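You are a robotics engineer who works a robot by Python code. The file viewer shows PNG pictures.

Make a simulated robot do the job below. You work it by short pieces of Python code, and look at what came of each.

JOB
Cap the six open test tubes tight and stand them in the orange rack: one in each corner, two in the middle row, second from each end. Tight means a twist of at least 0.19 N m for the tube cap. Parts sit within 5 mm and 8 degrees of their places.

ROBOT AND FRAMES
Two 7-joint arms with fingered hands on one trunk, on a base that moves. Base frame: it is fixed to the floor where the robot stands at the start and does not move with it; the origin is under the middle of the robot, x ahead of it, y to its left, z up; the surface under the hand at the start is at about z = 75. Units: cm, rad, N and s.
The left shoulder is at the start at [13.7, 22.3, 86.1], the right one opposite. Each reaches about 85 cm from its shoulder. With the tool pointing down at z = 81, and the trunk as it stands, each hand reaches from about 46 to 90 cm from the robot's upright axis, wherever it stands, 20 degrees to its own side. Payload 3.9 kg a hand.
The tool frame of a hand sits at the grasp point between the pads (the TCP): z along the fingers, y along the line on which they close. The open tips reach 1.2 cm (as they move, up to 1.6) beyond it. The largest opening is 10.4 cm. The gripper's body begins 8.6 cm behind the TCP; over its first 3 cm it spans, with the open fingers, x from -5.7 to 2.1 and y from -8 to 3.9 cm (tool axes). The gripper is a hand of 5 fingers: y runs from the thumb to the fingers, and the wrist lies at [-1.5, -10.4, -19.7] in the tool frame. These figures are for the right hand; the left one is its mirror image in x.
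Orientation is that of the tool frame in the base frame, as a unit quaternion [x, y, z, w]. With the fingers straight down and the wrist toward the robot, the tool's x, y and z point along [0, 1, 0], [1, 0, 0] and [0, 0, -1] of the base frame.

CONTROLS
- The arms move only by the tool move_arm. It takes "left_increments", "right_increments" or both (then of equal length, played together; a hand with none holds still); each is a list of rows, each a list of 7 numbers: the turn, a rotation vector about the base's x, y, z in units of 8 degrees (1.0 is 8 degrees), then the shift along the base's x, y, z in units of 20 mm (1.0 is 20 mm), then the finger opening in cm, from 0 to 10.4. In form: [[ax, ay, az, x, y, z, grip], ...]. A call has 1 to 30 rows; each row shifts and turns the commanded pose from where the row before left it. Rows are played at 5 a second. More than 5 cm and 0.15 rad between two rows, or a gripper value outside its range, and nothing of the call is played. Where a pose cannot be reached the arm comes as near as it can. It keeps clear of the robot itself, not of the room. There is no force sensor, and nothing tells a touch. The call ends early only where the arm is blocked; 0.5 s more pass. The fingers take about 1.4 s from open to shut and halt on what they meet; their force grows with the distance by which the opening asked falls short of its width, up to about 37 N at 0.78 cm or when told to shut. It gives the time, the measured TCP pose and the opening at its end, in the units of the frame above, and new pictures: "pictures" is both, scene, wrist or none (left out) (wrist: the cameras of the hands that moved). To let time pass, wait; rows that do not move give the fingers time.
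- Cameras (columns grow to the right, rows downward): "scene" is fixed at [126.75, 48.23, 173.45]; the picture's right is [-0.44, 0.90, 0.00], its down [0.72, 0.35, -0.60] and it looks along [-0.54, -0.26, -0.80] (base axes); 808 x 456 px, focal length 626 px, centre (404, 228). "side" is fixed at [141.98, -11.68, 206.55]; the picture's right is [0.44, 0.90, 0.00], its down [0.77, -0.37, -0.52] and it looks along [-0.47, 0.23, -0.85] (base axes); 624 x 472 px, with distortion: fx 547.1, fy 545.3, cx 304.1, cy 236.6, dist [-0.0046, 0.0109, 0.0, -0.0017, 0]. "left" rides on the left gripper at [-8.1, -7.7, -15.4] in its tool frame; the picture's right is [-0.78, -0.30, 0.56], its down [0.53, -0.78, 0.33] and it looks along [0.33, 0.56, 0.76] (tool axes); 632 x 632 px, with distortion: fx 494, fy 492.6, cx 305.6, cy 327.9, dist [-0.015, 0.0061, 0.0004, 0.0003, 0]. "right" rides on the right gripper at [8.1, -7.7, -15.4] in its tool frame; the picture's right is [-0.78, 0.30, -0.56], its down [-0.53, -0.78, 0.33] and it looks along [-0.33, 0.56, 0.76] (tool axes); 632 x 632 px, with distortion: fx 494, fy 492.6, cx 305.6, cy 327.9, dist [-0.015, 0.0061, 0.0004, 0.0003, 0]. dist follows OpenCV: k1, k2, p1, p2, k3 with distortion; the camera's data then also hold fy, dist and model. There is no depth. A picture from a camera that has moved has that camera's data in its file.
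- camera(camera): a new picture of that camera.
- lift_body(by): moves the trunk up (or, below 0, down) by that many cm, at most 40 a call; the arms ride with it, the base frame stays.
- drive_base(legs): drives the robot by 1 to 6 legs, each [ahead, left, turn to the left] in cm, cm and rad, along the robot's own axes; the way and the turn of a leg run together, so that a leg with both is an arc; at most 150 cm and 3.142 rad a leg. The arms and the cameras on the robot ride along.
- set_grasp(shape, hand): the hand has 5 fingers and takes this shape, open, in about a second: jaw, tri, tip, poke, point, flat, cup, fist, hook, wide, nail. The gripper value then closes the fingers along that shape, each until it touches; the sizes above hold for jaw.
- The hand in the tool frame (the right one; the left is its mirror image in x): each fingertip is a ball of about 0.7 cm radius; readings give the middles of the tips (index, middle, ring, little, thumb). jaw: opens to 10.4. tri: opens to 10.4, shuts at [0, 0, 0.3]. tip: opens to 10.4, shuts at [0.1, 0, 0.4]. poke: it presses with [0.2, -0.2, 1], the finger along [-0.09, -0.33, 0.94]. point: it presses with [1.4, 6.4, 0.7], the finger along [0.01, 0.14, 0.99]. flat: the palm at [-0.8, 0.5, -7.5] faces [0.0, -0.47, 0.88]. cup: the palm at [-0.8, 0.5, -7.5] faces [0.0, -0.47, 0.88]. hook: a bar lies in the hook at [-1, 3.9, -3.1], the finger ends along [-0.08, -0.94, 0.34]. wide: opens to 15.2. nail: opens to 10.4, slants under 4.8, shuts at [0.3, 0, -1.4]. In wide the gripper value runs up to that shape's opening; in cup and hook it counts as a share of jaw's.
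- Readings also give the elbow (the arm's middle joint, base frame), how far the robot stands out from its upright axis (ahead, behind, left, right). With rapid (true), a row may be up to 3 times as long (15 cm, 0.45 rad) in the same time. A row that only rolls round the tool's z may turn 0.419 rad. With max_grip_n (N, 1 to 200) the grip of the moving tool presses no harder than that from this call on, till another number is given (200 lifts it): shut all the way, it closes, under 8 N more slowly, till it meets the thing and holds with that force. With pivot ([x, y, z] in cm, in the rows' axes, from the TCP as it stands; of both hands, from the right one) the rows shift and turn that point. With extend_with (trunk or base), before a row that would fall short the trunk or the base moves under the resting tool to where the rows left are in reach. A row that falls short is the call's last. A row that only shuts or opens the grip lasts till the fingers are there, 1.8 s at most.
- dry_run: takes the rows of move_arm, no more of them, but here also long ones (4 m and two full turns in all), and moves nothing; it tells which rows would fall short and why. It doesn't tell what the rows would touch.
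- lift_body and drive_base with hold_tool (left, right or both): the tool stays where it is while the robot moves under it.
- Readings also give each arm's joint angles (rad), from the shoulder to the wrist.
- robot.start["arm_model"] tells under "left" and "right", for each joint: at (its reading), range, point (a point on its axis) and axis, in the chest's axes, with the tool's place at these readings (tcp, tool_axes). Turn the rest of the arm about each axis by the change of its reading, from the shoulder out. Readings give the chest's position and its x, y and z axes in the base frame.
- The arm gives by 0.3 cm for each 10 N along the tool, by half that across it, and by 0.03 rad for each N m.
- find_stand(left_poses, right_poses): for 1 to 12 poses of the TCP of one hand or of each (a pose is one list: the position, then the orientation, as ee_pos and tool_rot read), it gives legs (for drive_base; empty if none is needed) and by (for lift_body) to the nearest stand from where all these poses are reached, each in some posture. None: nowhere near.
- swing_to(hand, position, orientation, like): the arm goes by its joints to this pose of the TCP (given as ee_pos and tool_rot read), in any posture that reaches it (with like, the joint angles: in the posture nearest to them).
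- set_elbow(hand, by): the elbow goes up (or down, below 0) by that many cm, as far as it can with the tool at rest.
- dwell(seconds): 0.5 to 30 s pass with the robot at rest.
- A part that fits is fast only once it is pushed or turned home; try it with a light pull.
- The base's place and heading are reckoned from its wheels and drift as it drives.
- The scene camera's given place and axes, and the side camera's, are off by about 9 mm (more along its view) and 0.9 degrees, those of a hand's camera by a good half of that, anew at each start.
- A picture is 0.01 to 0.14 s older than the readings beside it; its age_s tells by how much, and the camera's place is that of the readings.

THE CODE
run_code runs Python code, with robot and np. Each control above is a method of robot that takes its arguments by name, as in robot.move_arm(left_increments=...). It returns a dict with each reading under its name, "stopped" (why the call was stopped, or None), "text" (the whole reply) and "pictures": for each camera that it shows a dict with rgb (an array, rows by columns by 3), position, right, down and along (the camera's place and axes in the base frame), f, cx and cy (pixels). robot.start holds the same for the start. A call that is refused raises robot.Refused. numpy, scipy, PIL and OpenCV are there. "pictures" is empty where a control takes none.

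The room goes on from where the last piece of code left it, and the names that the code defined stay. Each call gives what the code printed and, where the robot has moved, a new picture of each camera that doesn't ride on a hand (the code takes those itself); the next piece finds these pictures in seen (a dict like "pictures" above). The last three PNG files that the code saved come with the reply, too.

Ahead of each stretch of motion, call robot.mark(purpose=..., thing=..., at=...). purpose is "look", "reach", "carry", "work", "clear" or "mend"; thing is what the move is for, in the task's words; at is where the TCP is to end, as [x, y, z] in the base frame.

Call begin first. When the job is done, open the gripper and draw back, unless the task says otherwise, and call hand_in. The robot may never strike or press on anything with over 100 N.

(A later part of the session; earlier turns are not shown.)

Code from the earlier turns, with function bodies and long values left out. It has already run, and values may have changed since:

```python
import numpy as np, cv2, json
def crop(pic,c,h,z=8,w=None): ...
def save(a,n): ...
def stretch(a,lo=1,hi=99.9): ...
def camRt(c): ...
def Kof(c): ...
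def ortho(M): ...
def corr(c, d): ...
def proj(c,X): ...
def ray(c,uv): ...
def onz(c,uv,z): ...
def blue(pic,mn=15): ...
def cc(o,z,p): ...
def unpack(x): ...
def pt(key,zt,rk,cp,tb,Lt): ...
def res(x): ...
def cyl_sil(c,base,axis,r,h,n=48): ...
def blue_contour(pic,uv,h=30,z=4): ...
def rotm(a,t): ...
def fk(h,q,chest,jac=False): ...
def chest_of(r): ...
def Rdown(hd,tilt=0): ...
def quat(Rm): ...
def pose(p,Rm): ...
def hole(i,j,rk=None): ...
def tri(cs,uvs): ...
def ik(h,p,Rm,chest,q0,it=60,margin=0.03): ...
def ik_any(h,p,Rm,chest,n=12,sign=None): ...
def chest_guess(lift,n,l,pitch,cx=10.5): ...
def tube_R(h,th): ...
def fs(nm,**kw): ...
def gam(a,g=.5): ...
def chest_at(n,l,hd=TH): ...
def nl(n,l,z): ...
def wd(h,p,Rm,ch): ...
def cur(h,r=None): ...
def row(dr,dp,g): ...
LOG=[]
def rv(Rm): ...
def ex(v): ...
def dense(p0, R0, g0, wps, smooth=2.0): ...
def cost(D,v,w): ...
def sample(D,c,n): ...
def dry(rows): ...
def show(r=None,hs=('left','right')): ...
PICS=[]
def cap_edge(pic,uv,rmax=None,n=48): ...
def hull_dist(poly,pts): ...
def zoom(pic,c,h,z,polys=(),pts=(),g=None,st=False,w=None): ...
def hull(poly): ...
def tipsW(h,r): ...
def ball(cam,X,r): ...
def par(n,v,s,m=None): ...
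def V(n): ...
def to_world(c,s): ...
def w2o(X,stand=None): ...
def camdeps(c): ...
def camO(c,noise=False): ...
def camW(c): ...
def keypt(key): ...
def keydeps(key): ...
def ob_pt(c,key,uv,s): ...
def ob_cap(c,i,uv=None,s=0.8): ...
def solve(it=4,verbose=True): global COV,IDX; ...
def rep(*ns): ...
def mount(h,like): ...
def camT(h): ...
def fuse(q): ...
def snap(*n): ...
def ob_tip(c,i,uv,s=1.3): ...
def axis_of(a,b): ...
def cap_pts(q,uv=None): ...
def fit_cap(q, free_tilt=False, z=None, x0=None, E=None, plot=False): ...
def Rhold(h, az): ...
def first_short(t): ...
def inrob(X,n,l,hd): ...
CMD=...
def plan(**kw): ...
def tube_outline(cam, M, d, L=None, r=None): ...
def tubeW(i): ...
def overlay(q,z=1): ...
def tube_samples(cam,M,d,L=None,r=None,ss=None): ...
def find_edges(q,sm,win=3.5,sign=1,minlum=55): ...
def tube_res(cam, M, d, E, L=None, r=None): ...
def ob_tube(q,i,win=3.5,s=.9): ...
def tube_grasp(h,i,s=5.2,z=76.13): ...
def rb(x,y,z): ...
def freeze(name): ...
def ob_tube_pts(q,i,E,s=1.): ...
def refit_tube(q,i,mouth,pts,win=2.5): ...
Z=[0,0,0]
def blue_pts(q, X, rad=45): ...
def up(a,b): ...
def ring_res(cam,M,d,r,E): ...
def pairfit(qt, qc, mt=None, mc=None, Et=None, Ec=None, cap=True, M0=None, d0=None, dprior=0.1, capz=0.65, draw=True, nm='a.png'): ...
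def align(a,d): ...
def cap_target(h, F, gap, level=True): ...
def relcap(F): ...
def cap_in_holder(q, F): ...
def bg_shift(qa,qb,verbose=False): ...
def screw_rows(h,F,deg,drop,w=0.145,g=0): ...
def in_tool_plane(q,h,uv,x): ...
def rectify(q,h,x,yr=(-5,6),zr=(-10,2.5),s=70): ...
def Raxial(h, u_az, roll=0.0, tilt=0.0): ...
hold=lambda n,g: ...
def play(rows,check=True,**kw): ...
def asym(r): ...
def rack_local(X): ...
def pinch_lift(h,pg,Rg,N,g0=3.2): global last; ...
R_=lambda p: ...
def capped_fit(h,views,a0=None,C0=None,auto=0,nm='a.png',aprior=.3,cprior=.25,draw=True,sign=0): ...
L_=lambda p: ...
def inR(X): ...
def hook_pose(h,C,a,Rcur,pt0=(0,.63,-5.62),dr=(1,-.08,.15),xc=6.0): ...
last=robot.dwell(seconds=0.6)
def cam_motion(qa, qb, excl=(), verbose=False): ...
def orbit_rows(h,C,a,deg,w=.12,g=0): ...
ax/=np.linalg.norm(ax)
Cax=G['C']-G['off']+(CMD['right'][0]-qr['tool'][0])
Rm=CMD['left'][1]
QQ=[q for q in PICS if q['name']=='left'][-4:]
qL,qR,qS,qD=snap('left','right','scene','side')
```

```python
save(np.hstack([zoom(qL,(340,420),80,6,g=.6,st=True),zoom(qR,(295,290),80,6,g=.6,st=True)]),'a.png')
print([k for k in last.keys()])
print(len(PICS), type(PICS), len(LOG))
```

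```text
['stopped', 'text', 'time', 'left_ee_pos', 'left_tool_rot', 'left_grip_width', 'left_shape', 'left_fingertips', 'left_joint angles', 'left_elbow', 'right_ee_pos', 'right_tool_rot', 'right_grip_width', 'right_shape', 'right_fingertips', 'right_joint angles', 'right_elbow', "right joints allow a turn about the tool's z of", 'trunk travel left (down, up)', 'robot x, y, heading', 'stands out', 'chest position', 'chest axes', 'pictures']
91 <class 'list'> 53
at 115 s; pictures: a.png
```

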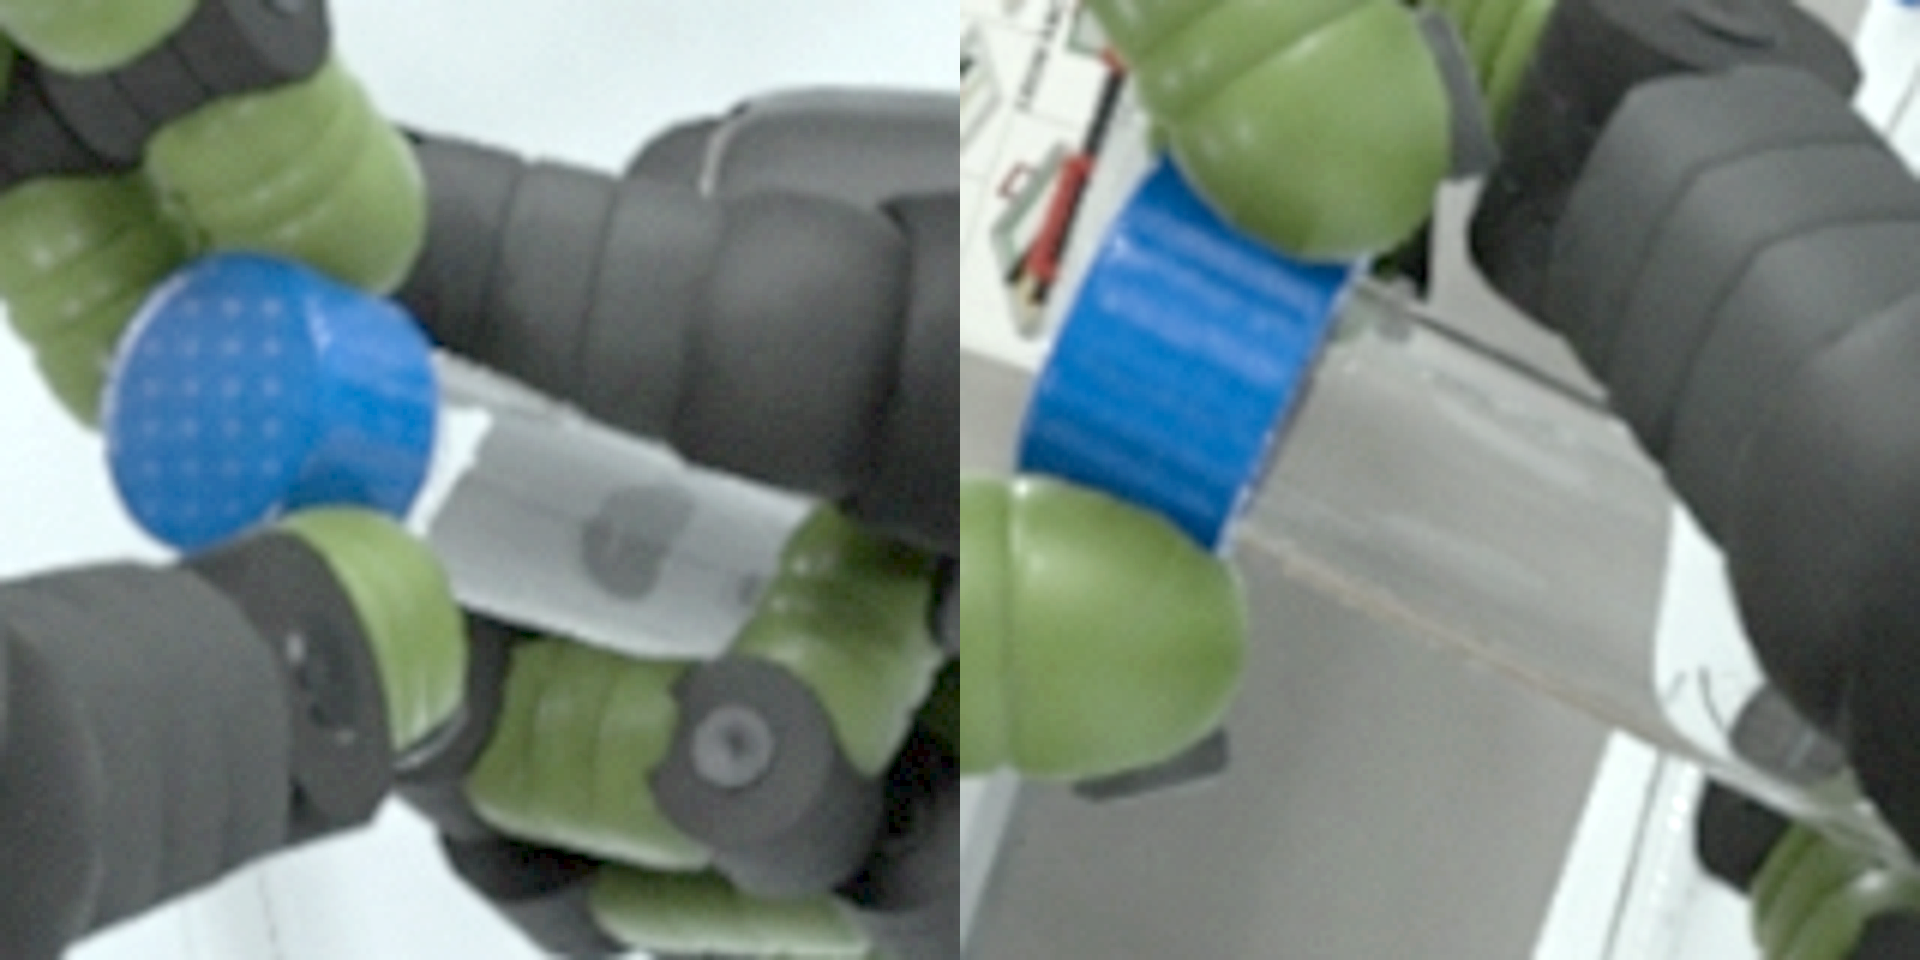

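```python
for i,q in list(enumerate(PICS))[-26:]:
    s=q['state']; p,Rm=cur('left',s); p2,R2=cur('right',s)
    print(i,q['name'],s['time'],'L hd %.1f'%np.degrees(np.arctan2(Rm[1,1],Rm[0,1])),s['left_grip_width'],'R hd %.1f'%np.degrees(np.arctan2(R2[1,1],R2[0,1])),s['right_shape'],s['right_grip_width'],s['right_fingertips'][:4])
print(last['text'])
```

```text
65 right 100.5 L hd 59.6 1.07 R hd 7.0 hook 2.27 [[0.62, 1.34, -3.08], [-0.98, 1.41, -2.58], [-2.69, 0.99, -3.08], [-4.54, 0.55, -4.33]]
66 left 101.4 L hd 59.6 1.07 R hd 6.9 hook 2.14 [[0.68, 1.22, -3.17], [-1.02, 1.35, -2.73], [-2.7, 1.02, -3.18], [-4.49, 0.42, -4.54]]
67 right 101.4 L hd 59.6 1.07 R hd 6.9 hook 2.14 [[0.68, 1.22, -3.17], [-1.02, 1.35, -2.73], [-2.7, 1.02, -3.18], [-4.49, 0.42, -4.54]]
68 left 103.0 L hd 59.6 1.08 R hd 7.0 hook 0.67 [[0.75, 0.68, -4.1], [-1.01, 0.34, -4.69], [-2.7, 0.0, -5.12], [-4.37, -0.2, -5.97]]
69 right 103.0 L hd 59.6 1.08 R hd 7.0 hook 0.67 [[0.75, 0.68, -4.1], [-1.01, 0.34, -4.69], [-2.7, 0.0, -5.12], [-4.37, -0.2, -5.97]]
70 left 104.5 L hd 59.7 1.07 R hd 7.0 hook 0.2 [[0.75, 0.2, -4.72], [-1.02, 0.19, -5.42], [-2.74, 0.14, -5.81], [-4.35, -0.24, -6.1]]
71 right 104.5 L hd 59.7 1.07 R hd 7.0 hook 0.2 [[0.75, 0.2, -4.72], [-1.02, 0.19, -5.42], [-2.74, 0.14, -5.81], [-4.35, -0.24, -6.1]]
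72 left 105.9 L hd 47.8 1.01 R hd 7.0 hook 0.05 [[0.69, 0.04, -5.21], [-0.98, -0.02, -5.68], [-2.69, 0.02, -6.08], [-4.42, -0.19, -6.49]]
73 right 105.9 L hd 47.8 1.01 R hd 7.0 hook 0.05 [[0.69, 0.04, -5.21], [-0.98, -0.02, -5.68], [-2.69, 0.02, -6.08], [-4.42, -0.19, -6.49]]
74 left 107.4 L hd 35.8 1.01 R hd 6.8 hook 0.0 [[0.81, -0.11, -5.91], [-0.99, -0.06, -6.33], [-2.83, -0.25, -6.42], [-4.37, -0.22, -6.83]]
75 right 107.4 L hd 35.8 1.01 R hd 6.8 hook 0.0 [[0.81, -0.11, -5.91], [-0.99, -0.06, -6.33], [-2.83, -0.25, -6.42], [-4.37, -0.22, -6.83]]
76 left 108.7 L hd 23.8 1.0 R hd 7.0 hook 0.0 [[0.76, -0.17, -6.3], [-1.03, -0.24, -6.86], [-2.68, -0.3, -6.72], [-4.36, -0.3, -6.87]]
77 right 108.7 L hd 23.8 1.0 R hd 7.0 hook 0.0 [[0.76, -0.17, -6.3], [-1.03, -0.24, -6.86], [-2.68, -0.3, -6.72], [-4.36, -0.3, -6.87]]
78 right 110.2 L hd 23.9 1.02 R hd 6.9 hook 0.0 [[0.76, -0.15, -6.42], [-0.93, -0.31, -6.91], [-2.72, -0.5, -7.12], [-4.36, -0.3, -6.87]]
79 left 111.4 L hd 23.9 1.06 R hd 6.9 hook 0.0 [[0.76, -0.25, -6.52], [-0.93, -0.31, -6.91], [-2.84, -0.48, -7.39], [-4.47, -0.29, -6.98]]
80 right 111.4 L hd 23.9 1.06 R hd 6.9 hook 0.0 [[0.76, -0.25, -6.52], [-0.93, -0.31, -6.91], [-2.84, -0.48, -7.39], [-4.47, -0.29, -6.98]]
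81 left 112.7 L hd 24.0 1.12 R hd 20.9 hook 0.0 [[0.76, -0.25, -6.52], [-0.93, -0.31, -6.91], [-2.84, -0.48, -7.39], [-4.37, -0.33, -7.23]]
82 right 112.7 L hd 24.0 1.12 R hd 20.9 hook 0.0 [[0.76, -0.25, -6.52], [-0.93, -0.31, -6.91], [-2.84, -0.48, -7.39], [-4.37, -0.33, -7.23]]
83 left 114.1 L hd 23.8 1.06 R hd 35.0 hook 0.0 [[0.76, -0.25, -6.52], [-0.93, -0.31, -6.91], [-2.84, -0.48, -7.39], [-4.43, -0.28, -7.2]]
84 right 114.1 L hd 23.8 1.06 R hd 35.0 hook 0.0 [[0.76, -0.25, -6.52], [-0.93, -0.31, -6.91], [-2.84, -0.48, -7.39], [-4.43, -0.28, -7.2]]
85 left 115.5 L hd 23.5 0.97 R hd 49.1 hook 0.0 [[0.76, -0.25, -6.52], [-0.93, -0.31, -6.91], [-2.84, -0.48, -7.39], [-4.38, -0.41, -7.33]]
86 right 115.5 L hd 23.5 0.97 R hd 49.1 hook 0.0 [[0.76, -0.25, -6.52], [-0.93, -0.31, -6.91], [-2.84, -0.48, -7.39], [-4.38, -0.41, -7.33]]
87 left 115.5 L hd 23.5 0.97 R hd 49.1 hook 0.0 [[0.76, -0.25, -6.52], [-0.93, -0.31, -6.91], [-2.84, -0.48, -7.39], [-4.38, -0.41, -7.33]]
88 right 115.5 L hd 23.5 0.97 R hd 49.1 hook 0.0 [[0.76, -0.25, -6.52], [-0.93, -0.31, -6.91], [-2.84, -0.48, -7.39], [-4.38, -0.41, -7.33]]
89 scene 115.5 L hd 23.5 0.97 R hd 49.1 hook 0.0 [[0.76, -0.25, -6.52], [-0.93, -0.31, -6.91], [-2.84, -0.48, -7.39], [-4.38, -0.41, -7.33]]
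90 side 115.5 L hd 23.5 0.97 R hd 49.1 hook 0.0 [[0.76, -0.25, -6.52], [-0.93, -0.31, -6.91], [-2.84, -0.48, -7.39], [-4.38, -0.41, -7.33]]
time: 115.5
left_ee_pos: [63.8, 21.47, 92.93]
left_tool_rot: [0.547, 0.836, -0.049, 0.008]
left_grip_width: 0.97
left_shape: tri
left_fingertips: [[-0.89, 1.24, 0.39], [0.79, 1.16, 0.52], [2.47, -0.41, -6.5], [3.7, -0.61, -7.08], [0.02, -1.35, 0.36]]
left_joint angles: [1.744, 0.307, -1.991, 2.192, 0.93, -1.424, 2.192]
left_elbow: [53.42, 48.46, 124.94]
right_ee_pos: [58.7, 23.63, 88.27]
right_tool_rot: [-0.268, -0.556, -0.233, 0.751]
right_grip_width: 0.0
right_shape: hook
right_fingertips: [[0.76, -0.25, -6.52], [-0.93, -0.31, -6.91], [-2.84, -0.48, -7.39], [-4.38, -0.41, -7.33], [5.04, 4.89, -4.11]]
right_joint angles: [0.918, 0.572, -1.881, 1.499, -2.564, -0.775, -1.03]
right_elbow: [62.03, -20.49, 102.93]
right joints allow a turn about the tool's z of: [1.745, -1.396]
trunk travel left (down, up): [-32.4, 6.8]
robot x, y, heading: [29.54, 10.19, 0.26]
stands out: [41.2, 35.2, 37.6, 46.1]
chest position: [27.15, 9.82, 120.95]
chest axes: [[0.9651, 0.2614, -0.0187], [-0.2614, 0.9652, 0.0005], [0.0182, 0.0044, 0.9998]]
at 115 s; pictures: none, as the robot has not moved
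```

```python
ims=[zoom(PICS[i],(345,420),45,6,g=.6,st=True,w=80) for i in (70,72,74,76,79,81,83,85)]
save(np.vstack([np.hstack(ims[0:2]),np.hstack(ims[2:4])]),'a.png')
save(np.vstack([np.hstack(ims[4:6]),np.hstack(ims[6:8])]),'b.png')
ims=[zoom(PICS[i],(300,295),55,5,g=.6,st=True,w=65) for i in (71,73,75,77,80,82,84,86)]
save(np.vstack([np.hstack(ims[0:3]),np.hstack(ims[3:6]),np.hstack(ims[6:8]+[ims[7]*0])]),'c.png')
```

```text
at 115 s; pictures: a.png, b.png, c.png
```

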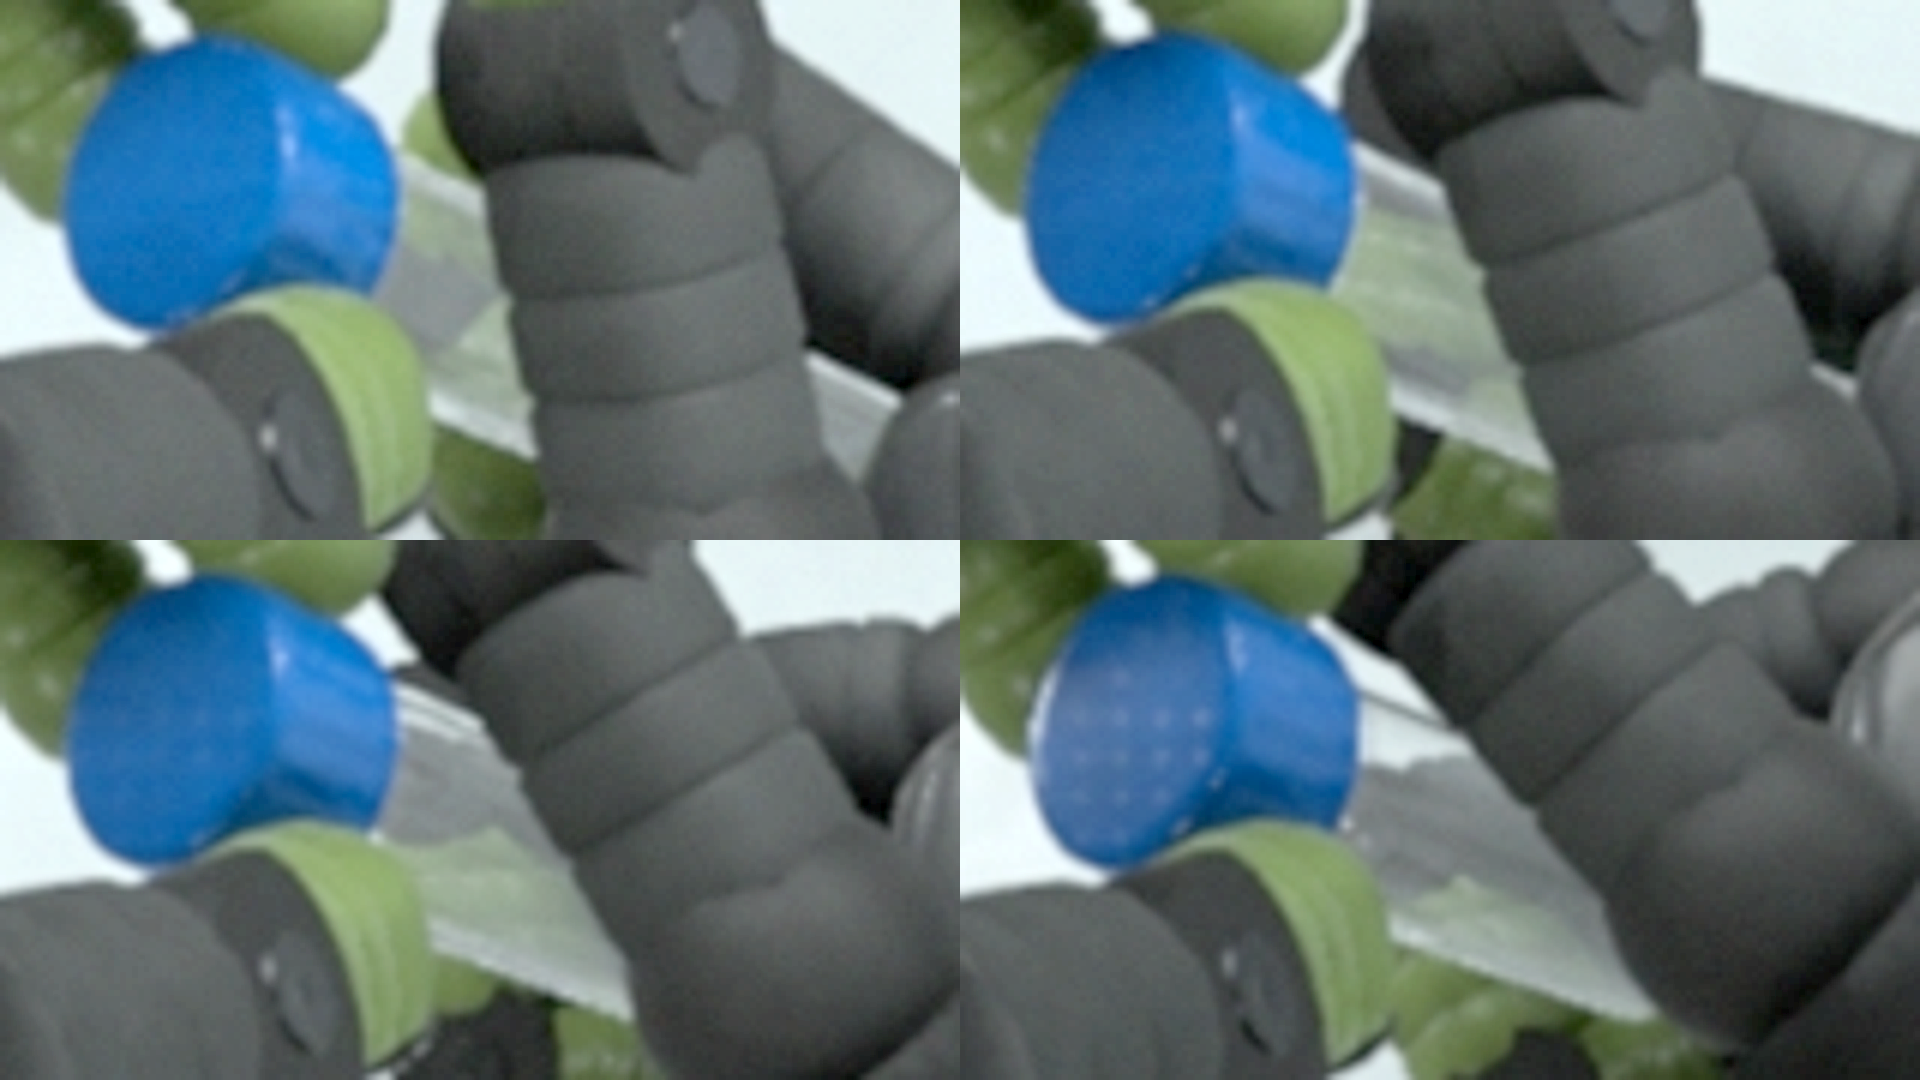

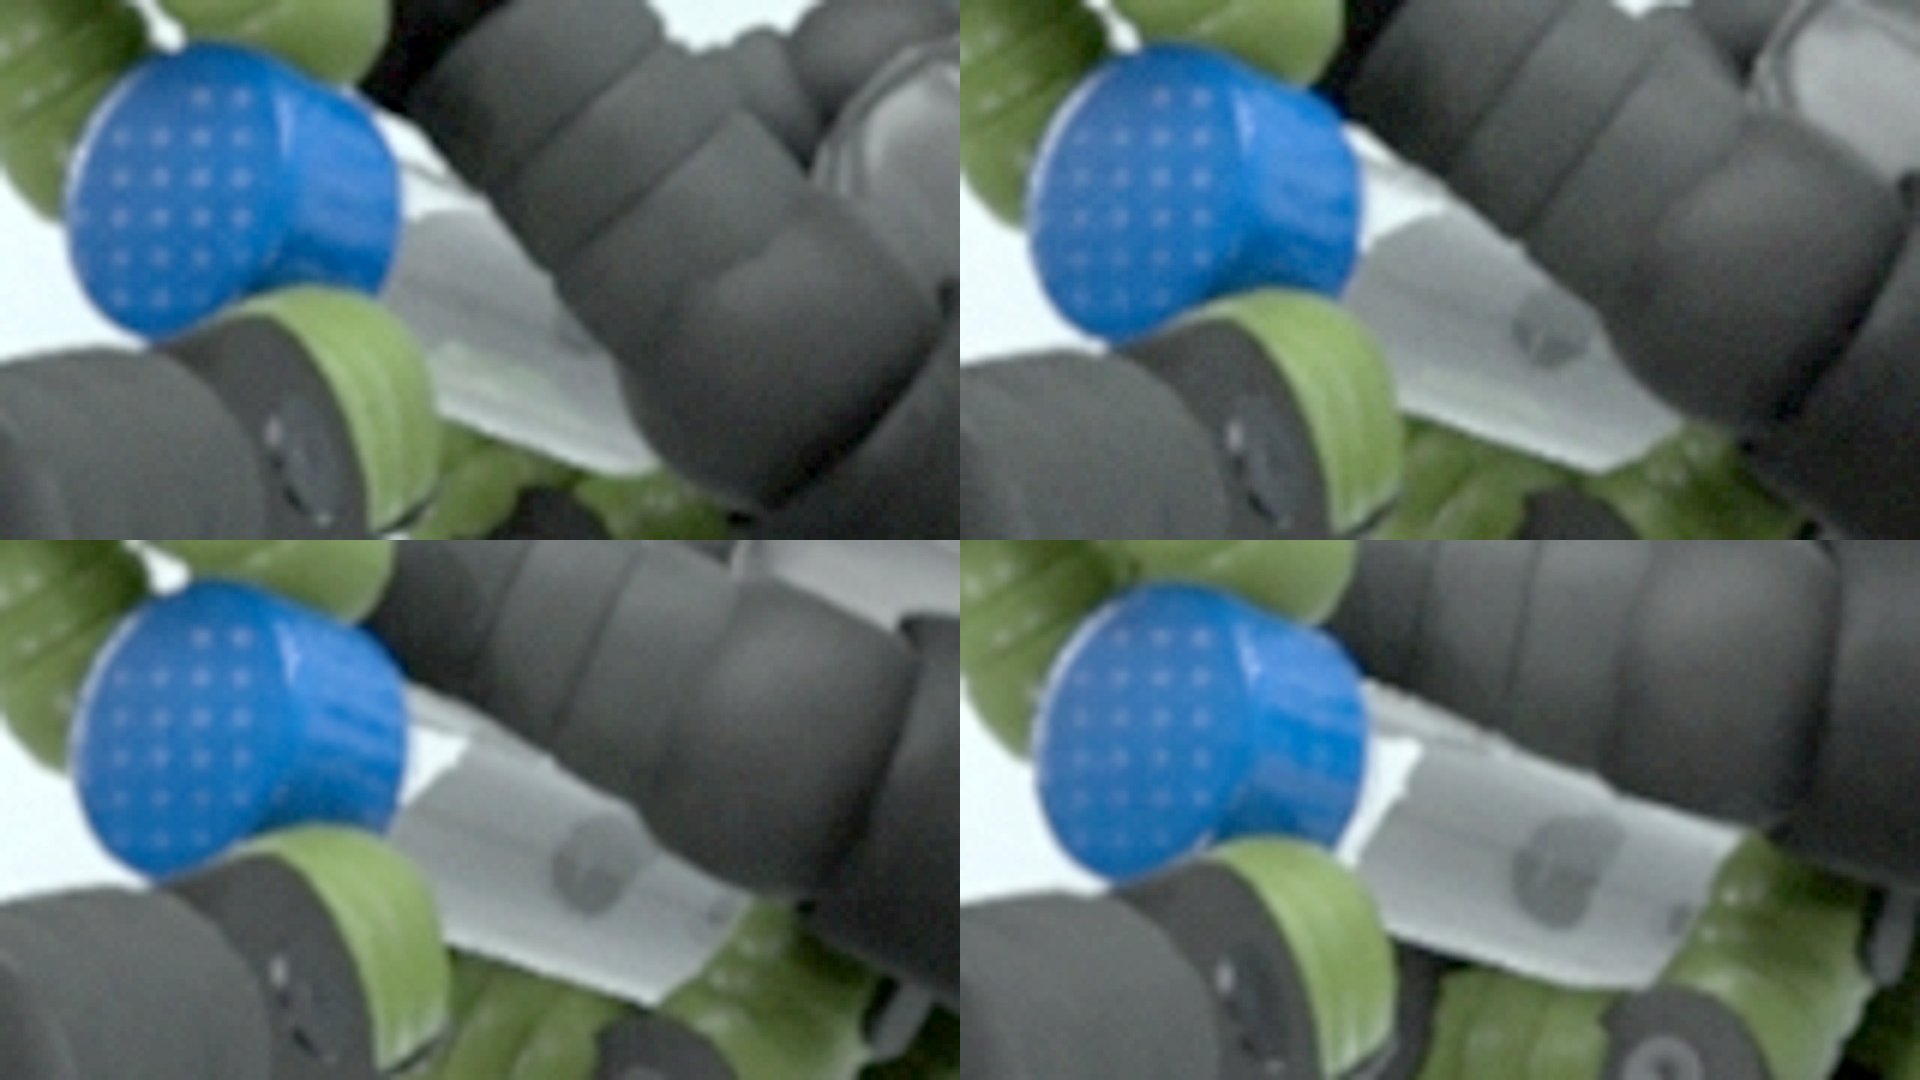

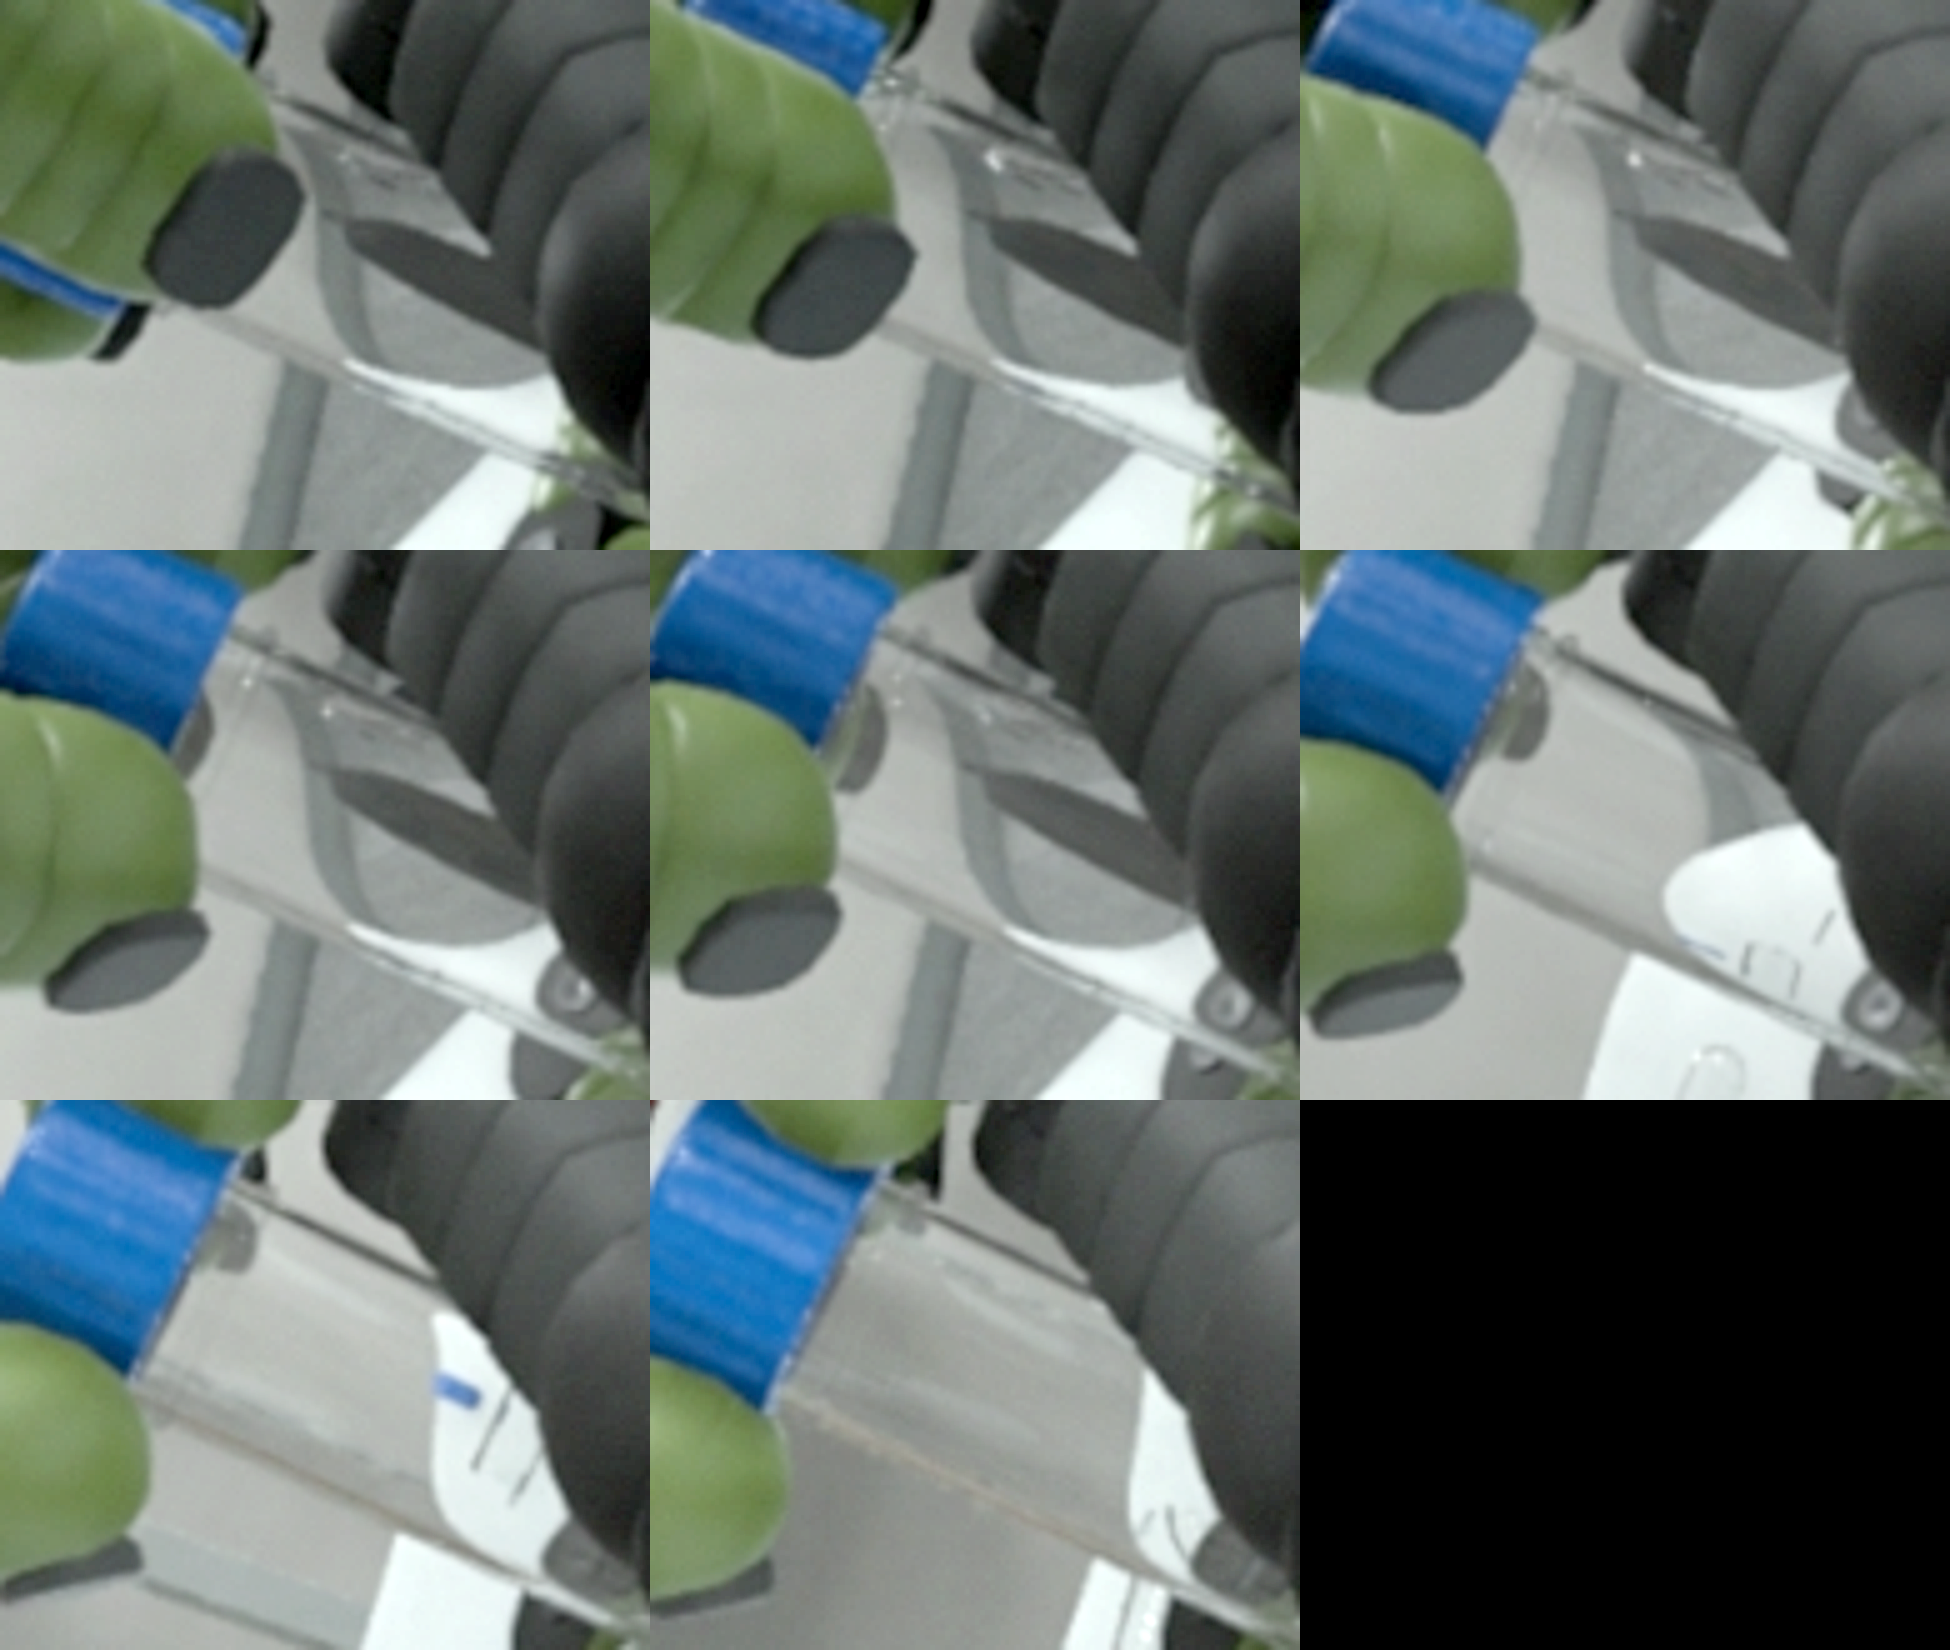

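```python
print(ax,Cax)
robot.mark(purpose='work',thing='test tube and its cap: clear the thumb for tightening',at=list(CMD['right'][0]-ax*1.0))
q0L,q0R=qL,qR
for k in range(2):
    play({'right':[row(Z,-ax*.25,0)]*2},free=False)
    qL,qR=snap('left','right')
    b=cam_motion(q0L,qL,verbose=True); print('left',b,'yaw %.2f mrad, axial %.2f mm'%(b[:3]@ax,b[3:]@ax))
    b=cam_motion(q0R,qR,verbose=True); print('right',b,'axial %.2f mm'%(b[3:]@ax))
    print(last['left_fingertips'],last['right_fingertips'],last['left_grip_width'])
    if k==0: q1L,q1R=qL,qR
    if abs(cam_motion(q0L,qL)[3:]@ax)>2.5: break
save(np.vstack([np.hstack([zoom(q,(340,420),70,4,g=.6) for q in (q0L,q1L,qL)]),np.hstack([zoom(q,(285,280),70,4,g=.6) for q in (q0R,q1R,qR)])]),'a.png')
```

```text
[0.07  0.135 0.988] [63.985 21.502 92.759]
   right err [0.094 0.042 0.091] [-0.     0.001 -0.001]
148 features, resid 0.23 sd [0.254 0.262 0.156 0.14  0.068 0.197]
left [-0.063  1.362  0.05  -0.251 -0.028 -1.652] yaw 0.23 mrad, axial -1.65 mm
99 features, resid 0.15 sd [0.131 0.167 0.092 0.081 0.137 0.076]
right [ 1.074 -6.218  1.985 -0.22  -0.047 -3.554] axial -3.53 mm
[[-0.89, 1.24, 0.39], [0.79, 1.07, 0.43], [2.47, -0.41, -6.5], [3.7, -0.61, -7.08], [0.02, -1.35, 0.36]] [[0.76, -0.25, -6.52], [-0.93, -0.31, -6.91], [-2.84, -0.48, -7.39], [-4.43, -0.35, -7.55], [5.04, 4.89, -4.11]] 1.03
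   right err [-0.021  0.09   0.235] [-0.001 -0.009 -0.001]
167 features, resid 0.26 sd [0.238 0.227 0.161 0.128 0.069 0.161]
left [ 0.077  1.906 -1.243 -0.719 -0.301 -2.394] yaw -0.97 mrad, axial -2.46 mm
76 features, resid 0.27 sd [0.248 0.319 0.153 0.151 0.262 0.136]
right [  0.359 -14.007   2.717  -1.526  -0.278  -7.307] axial -7.37 mm
[[-0.89, 1.24, 0.39], [0.87, 1.19, 0.41], [2.47, -0.41, -6.5], [3.7, -0.61, -7.08], [0.04, -1.49, 0.23]] [[0.76, -0.25, -6.52], [-0.87, -0.32, -6.92], [-2.84, -0.48, -7.39], [-4.44, -0.44, -7.64], [5.04, 4.89, -4.11]] 1.0
at 117 s; pictures: scene, side, a.png
```

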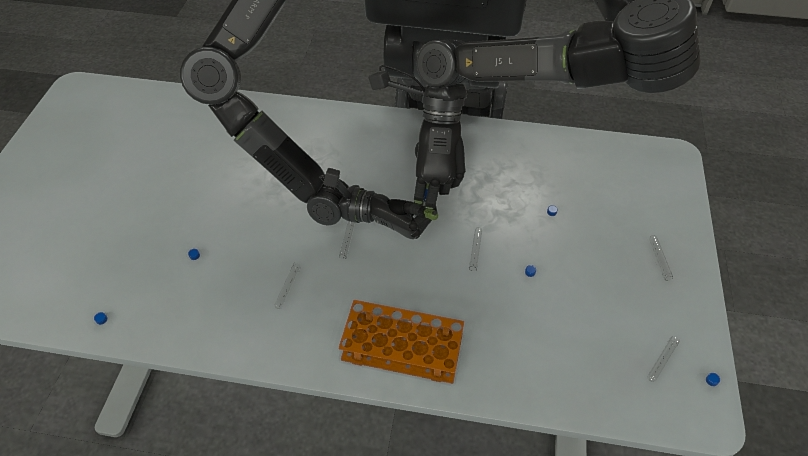

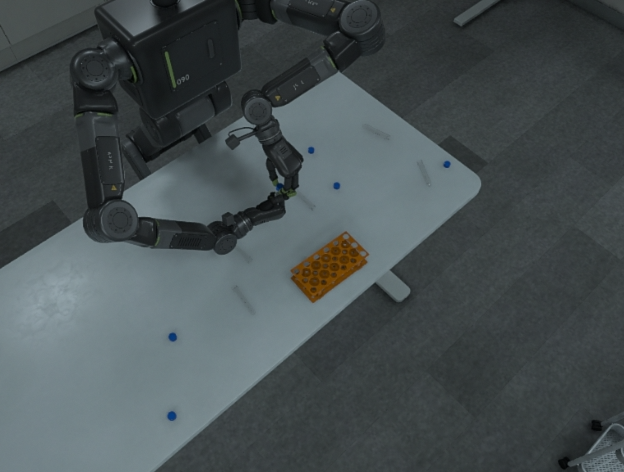

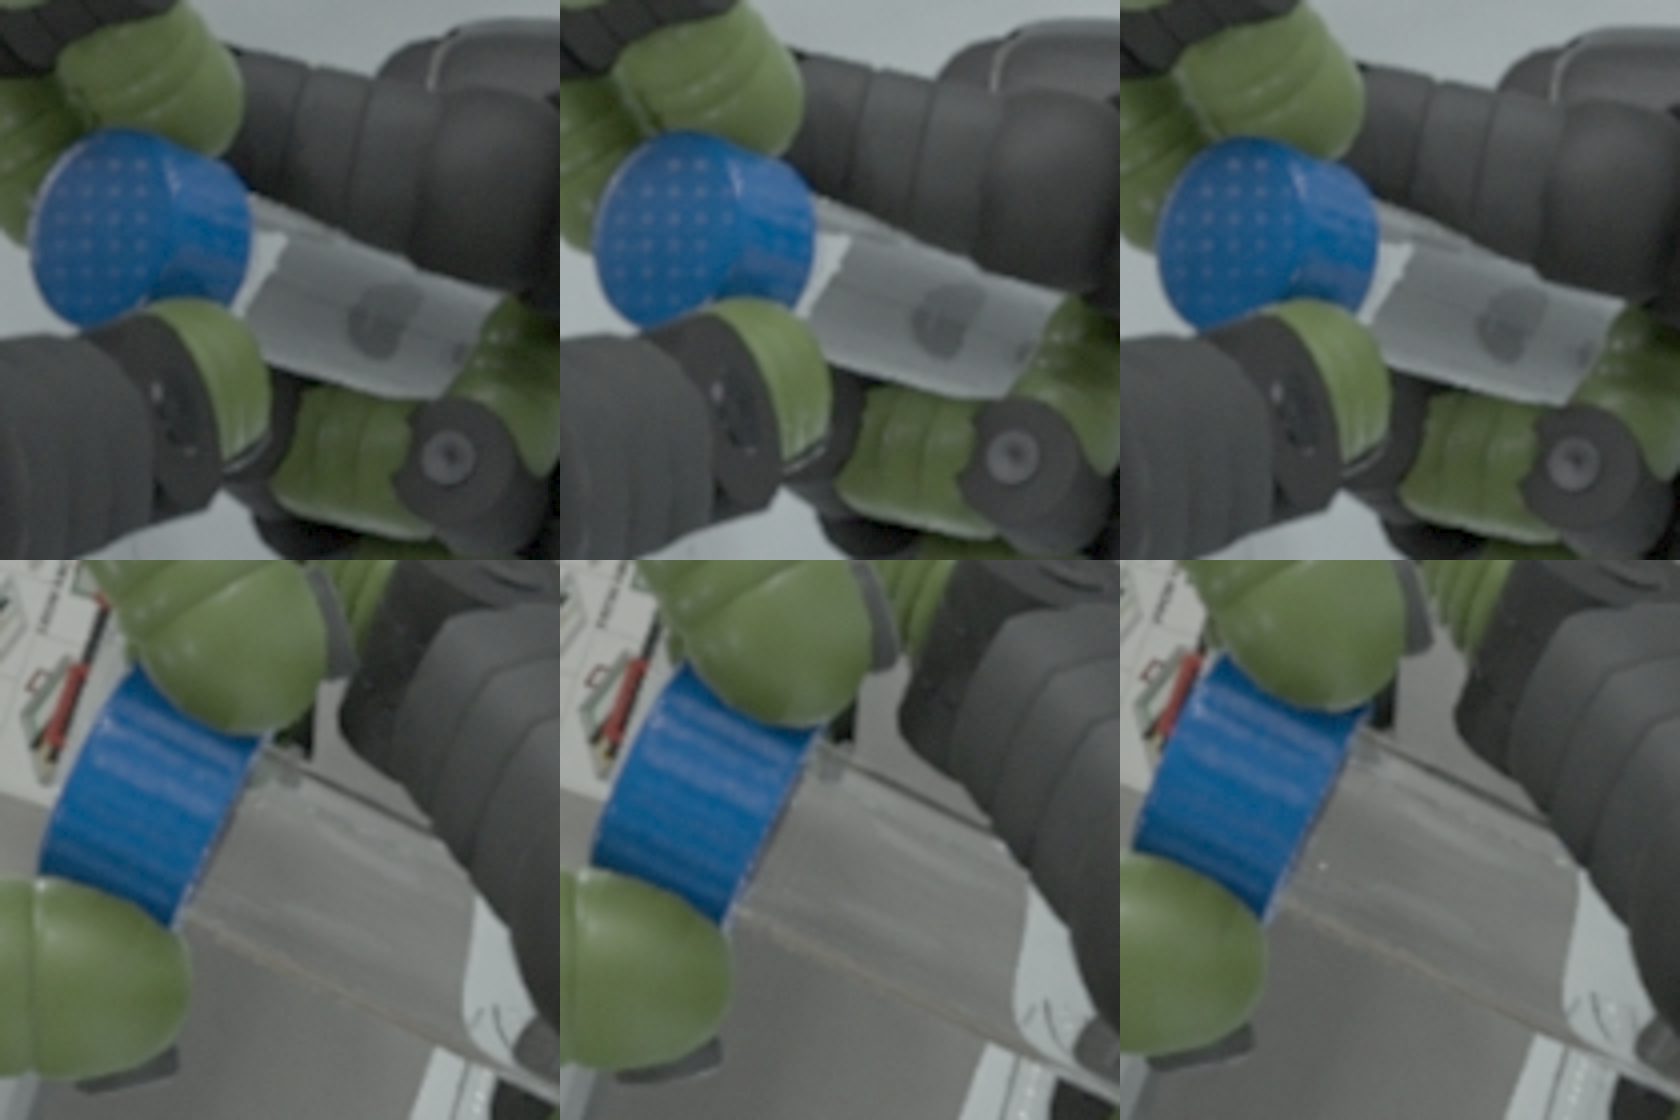

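```python
q2L,q2R=qL,qR
last=robot.dwell(seconds=1.0)
qL,qR=snap('left','right')
print(cam_motion(q2L,qL,verbose=True)); print(cam_motion(q2R,qR,verbose=True))
for h in ('left','right'):
    p,Rm=(qL if h=='left' else qR)['tool']; print(h,'vs cmd',p-CMD[h][0],rv(Rm@CMD[h][1].T)*1e3)
show()
# history of the left hand's give
for a_,b_ in ((76,79),(79,81),(81,83),(83,85)):
    print(a_,b_,cam_motion(PICS[a_],PICS[b_]))
for a_,b_ in ((66,68),(68,70)):
    print(a_,b_,cam_motion(PICS[a_],PICS[b_]))
```

```text
281 features, resid 0.04 sd [0.081 0.08  0.056 0.044 0.024 0.061]
[-0.058 -0.707  0.014  0.183  0.057  0.27 ]
94 features, resid 0.06 sd [0.143 0.15  0.066 0.053 0.091 0.064]
[-0.69  -1.342  0.737 -0.135 -0.379  0.015]
left vs cmd [ 0.004  0.054 -0.392] [ 3.554 -1.096 -1.08 ]
right vs cmd [0.048 0.165 0.201] [-1.543 -8.559  1.458]
t 118.2 stopped None chest [27.21, 9.87, 120.87]
left [63.66 21.52 92.6 ] x [-0.402  0.913 -0.066] z [-0.043 -0.091 -0.995] hd 23.5 w 1.0 
   q [1.74, 0.307, -1.995, 2.192, 0.927, -1.424, 2.194] elb [53.4, 48.66, 124.88] 
   tips [[-0.96, 1.23, 0.35], [0.79, 1.11, 0.4], [2.47, -0.41, -6.5], [3.7, -0.61, -7.08], [0.04, -1.49, 0.23]]
right [58.55 23.68 87.58] x [ 0.258 -0.051  0.965] z [-0.716  0.661  0.226] hd 49.1 w 0.0 
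   q [0.951, 0.55, -1.946, 1.478, -2.503, -0.806, -1.08] elb [62.82, -19.67, 103.15] 
   tips [[0.76, -0.25, -6.52], [-0.87, -0.32, -6.92], [-2.84, -0.48, -7.39], [-4.38, -0.5, -7.72], [5.04, 4.89, -4.11]]
76 79 [-117.803   55.252   -4.884   -3.006   -0.771    6.19 ]
79 81 [-0.297  1.382  0.377  0.461 -0.24  -0.312]
81 83 [ 0.446  0.373  0.164  0.063 -0.074 -0.15 ]
83 85 [-0.115  1.753 -5.586  0.458  0.476  0.32 ]
66 68 [-1.234  0.189  0.407 -0.175 -0.208  0.261]
68 70 [-0.441  0.577  0.116  0.115  0.099 -0.093]
at 118 s; pictures: scene, side
```

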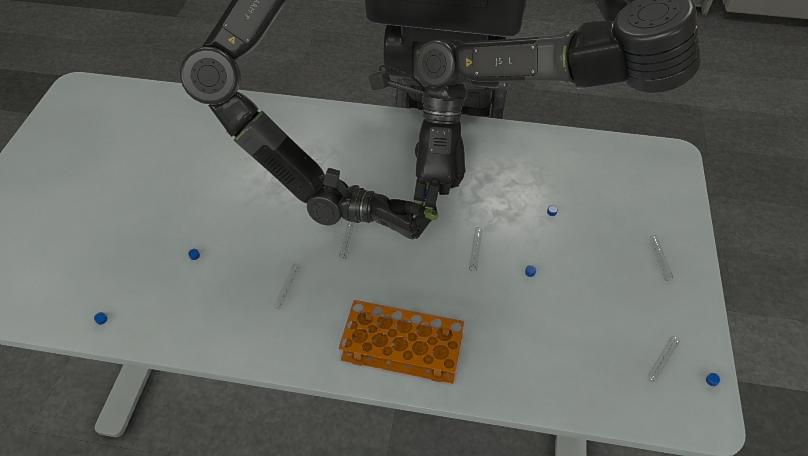

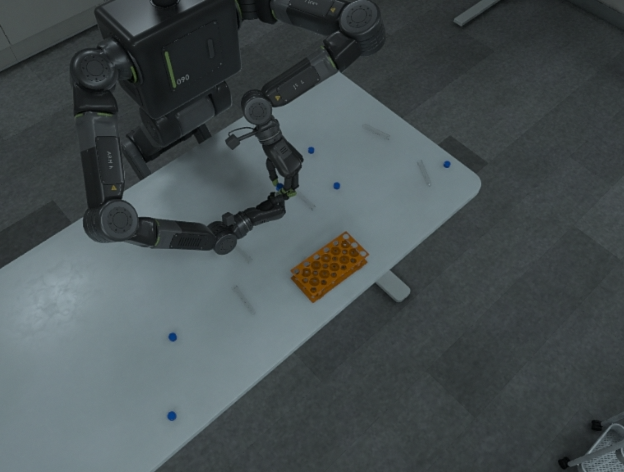

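```python
def edges_on(qa,qb,c,h,z,w=None):
    A=zoom(qa,c,h,z,g=.6,w=w); B=zoom(qb,c,h,z,g=.6,w=w)
    Ab=cv2.GaussianBlur(A,(0,0),z*.6); e=np.zeros(A.shape[:2],bool)
    for k in range(3): e|=cv2.Canny(Ab[...,k],10,22,L2gradient=True)>0
    B=B.copy(); B[e]=(255,0,0); return B
save(np.hstack([edges_on(q0L,qL,(335,410),60,8),edges_on(q0R,qR,(280,285),60,8)]),'a.png')
save(np.hstack([edges_on(q0L,q1L,(335,410),60,8),edges_on(q0R,q1R,(280,285),60,8)]),'b.png')
```

```text
at 118 s; pictures: a.png, b.png
```

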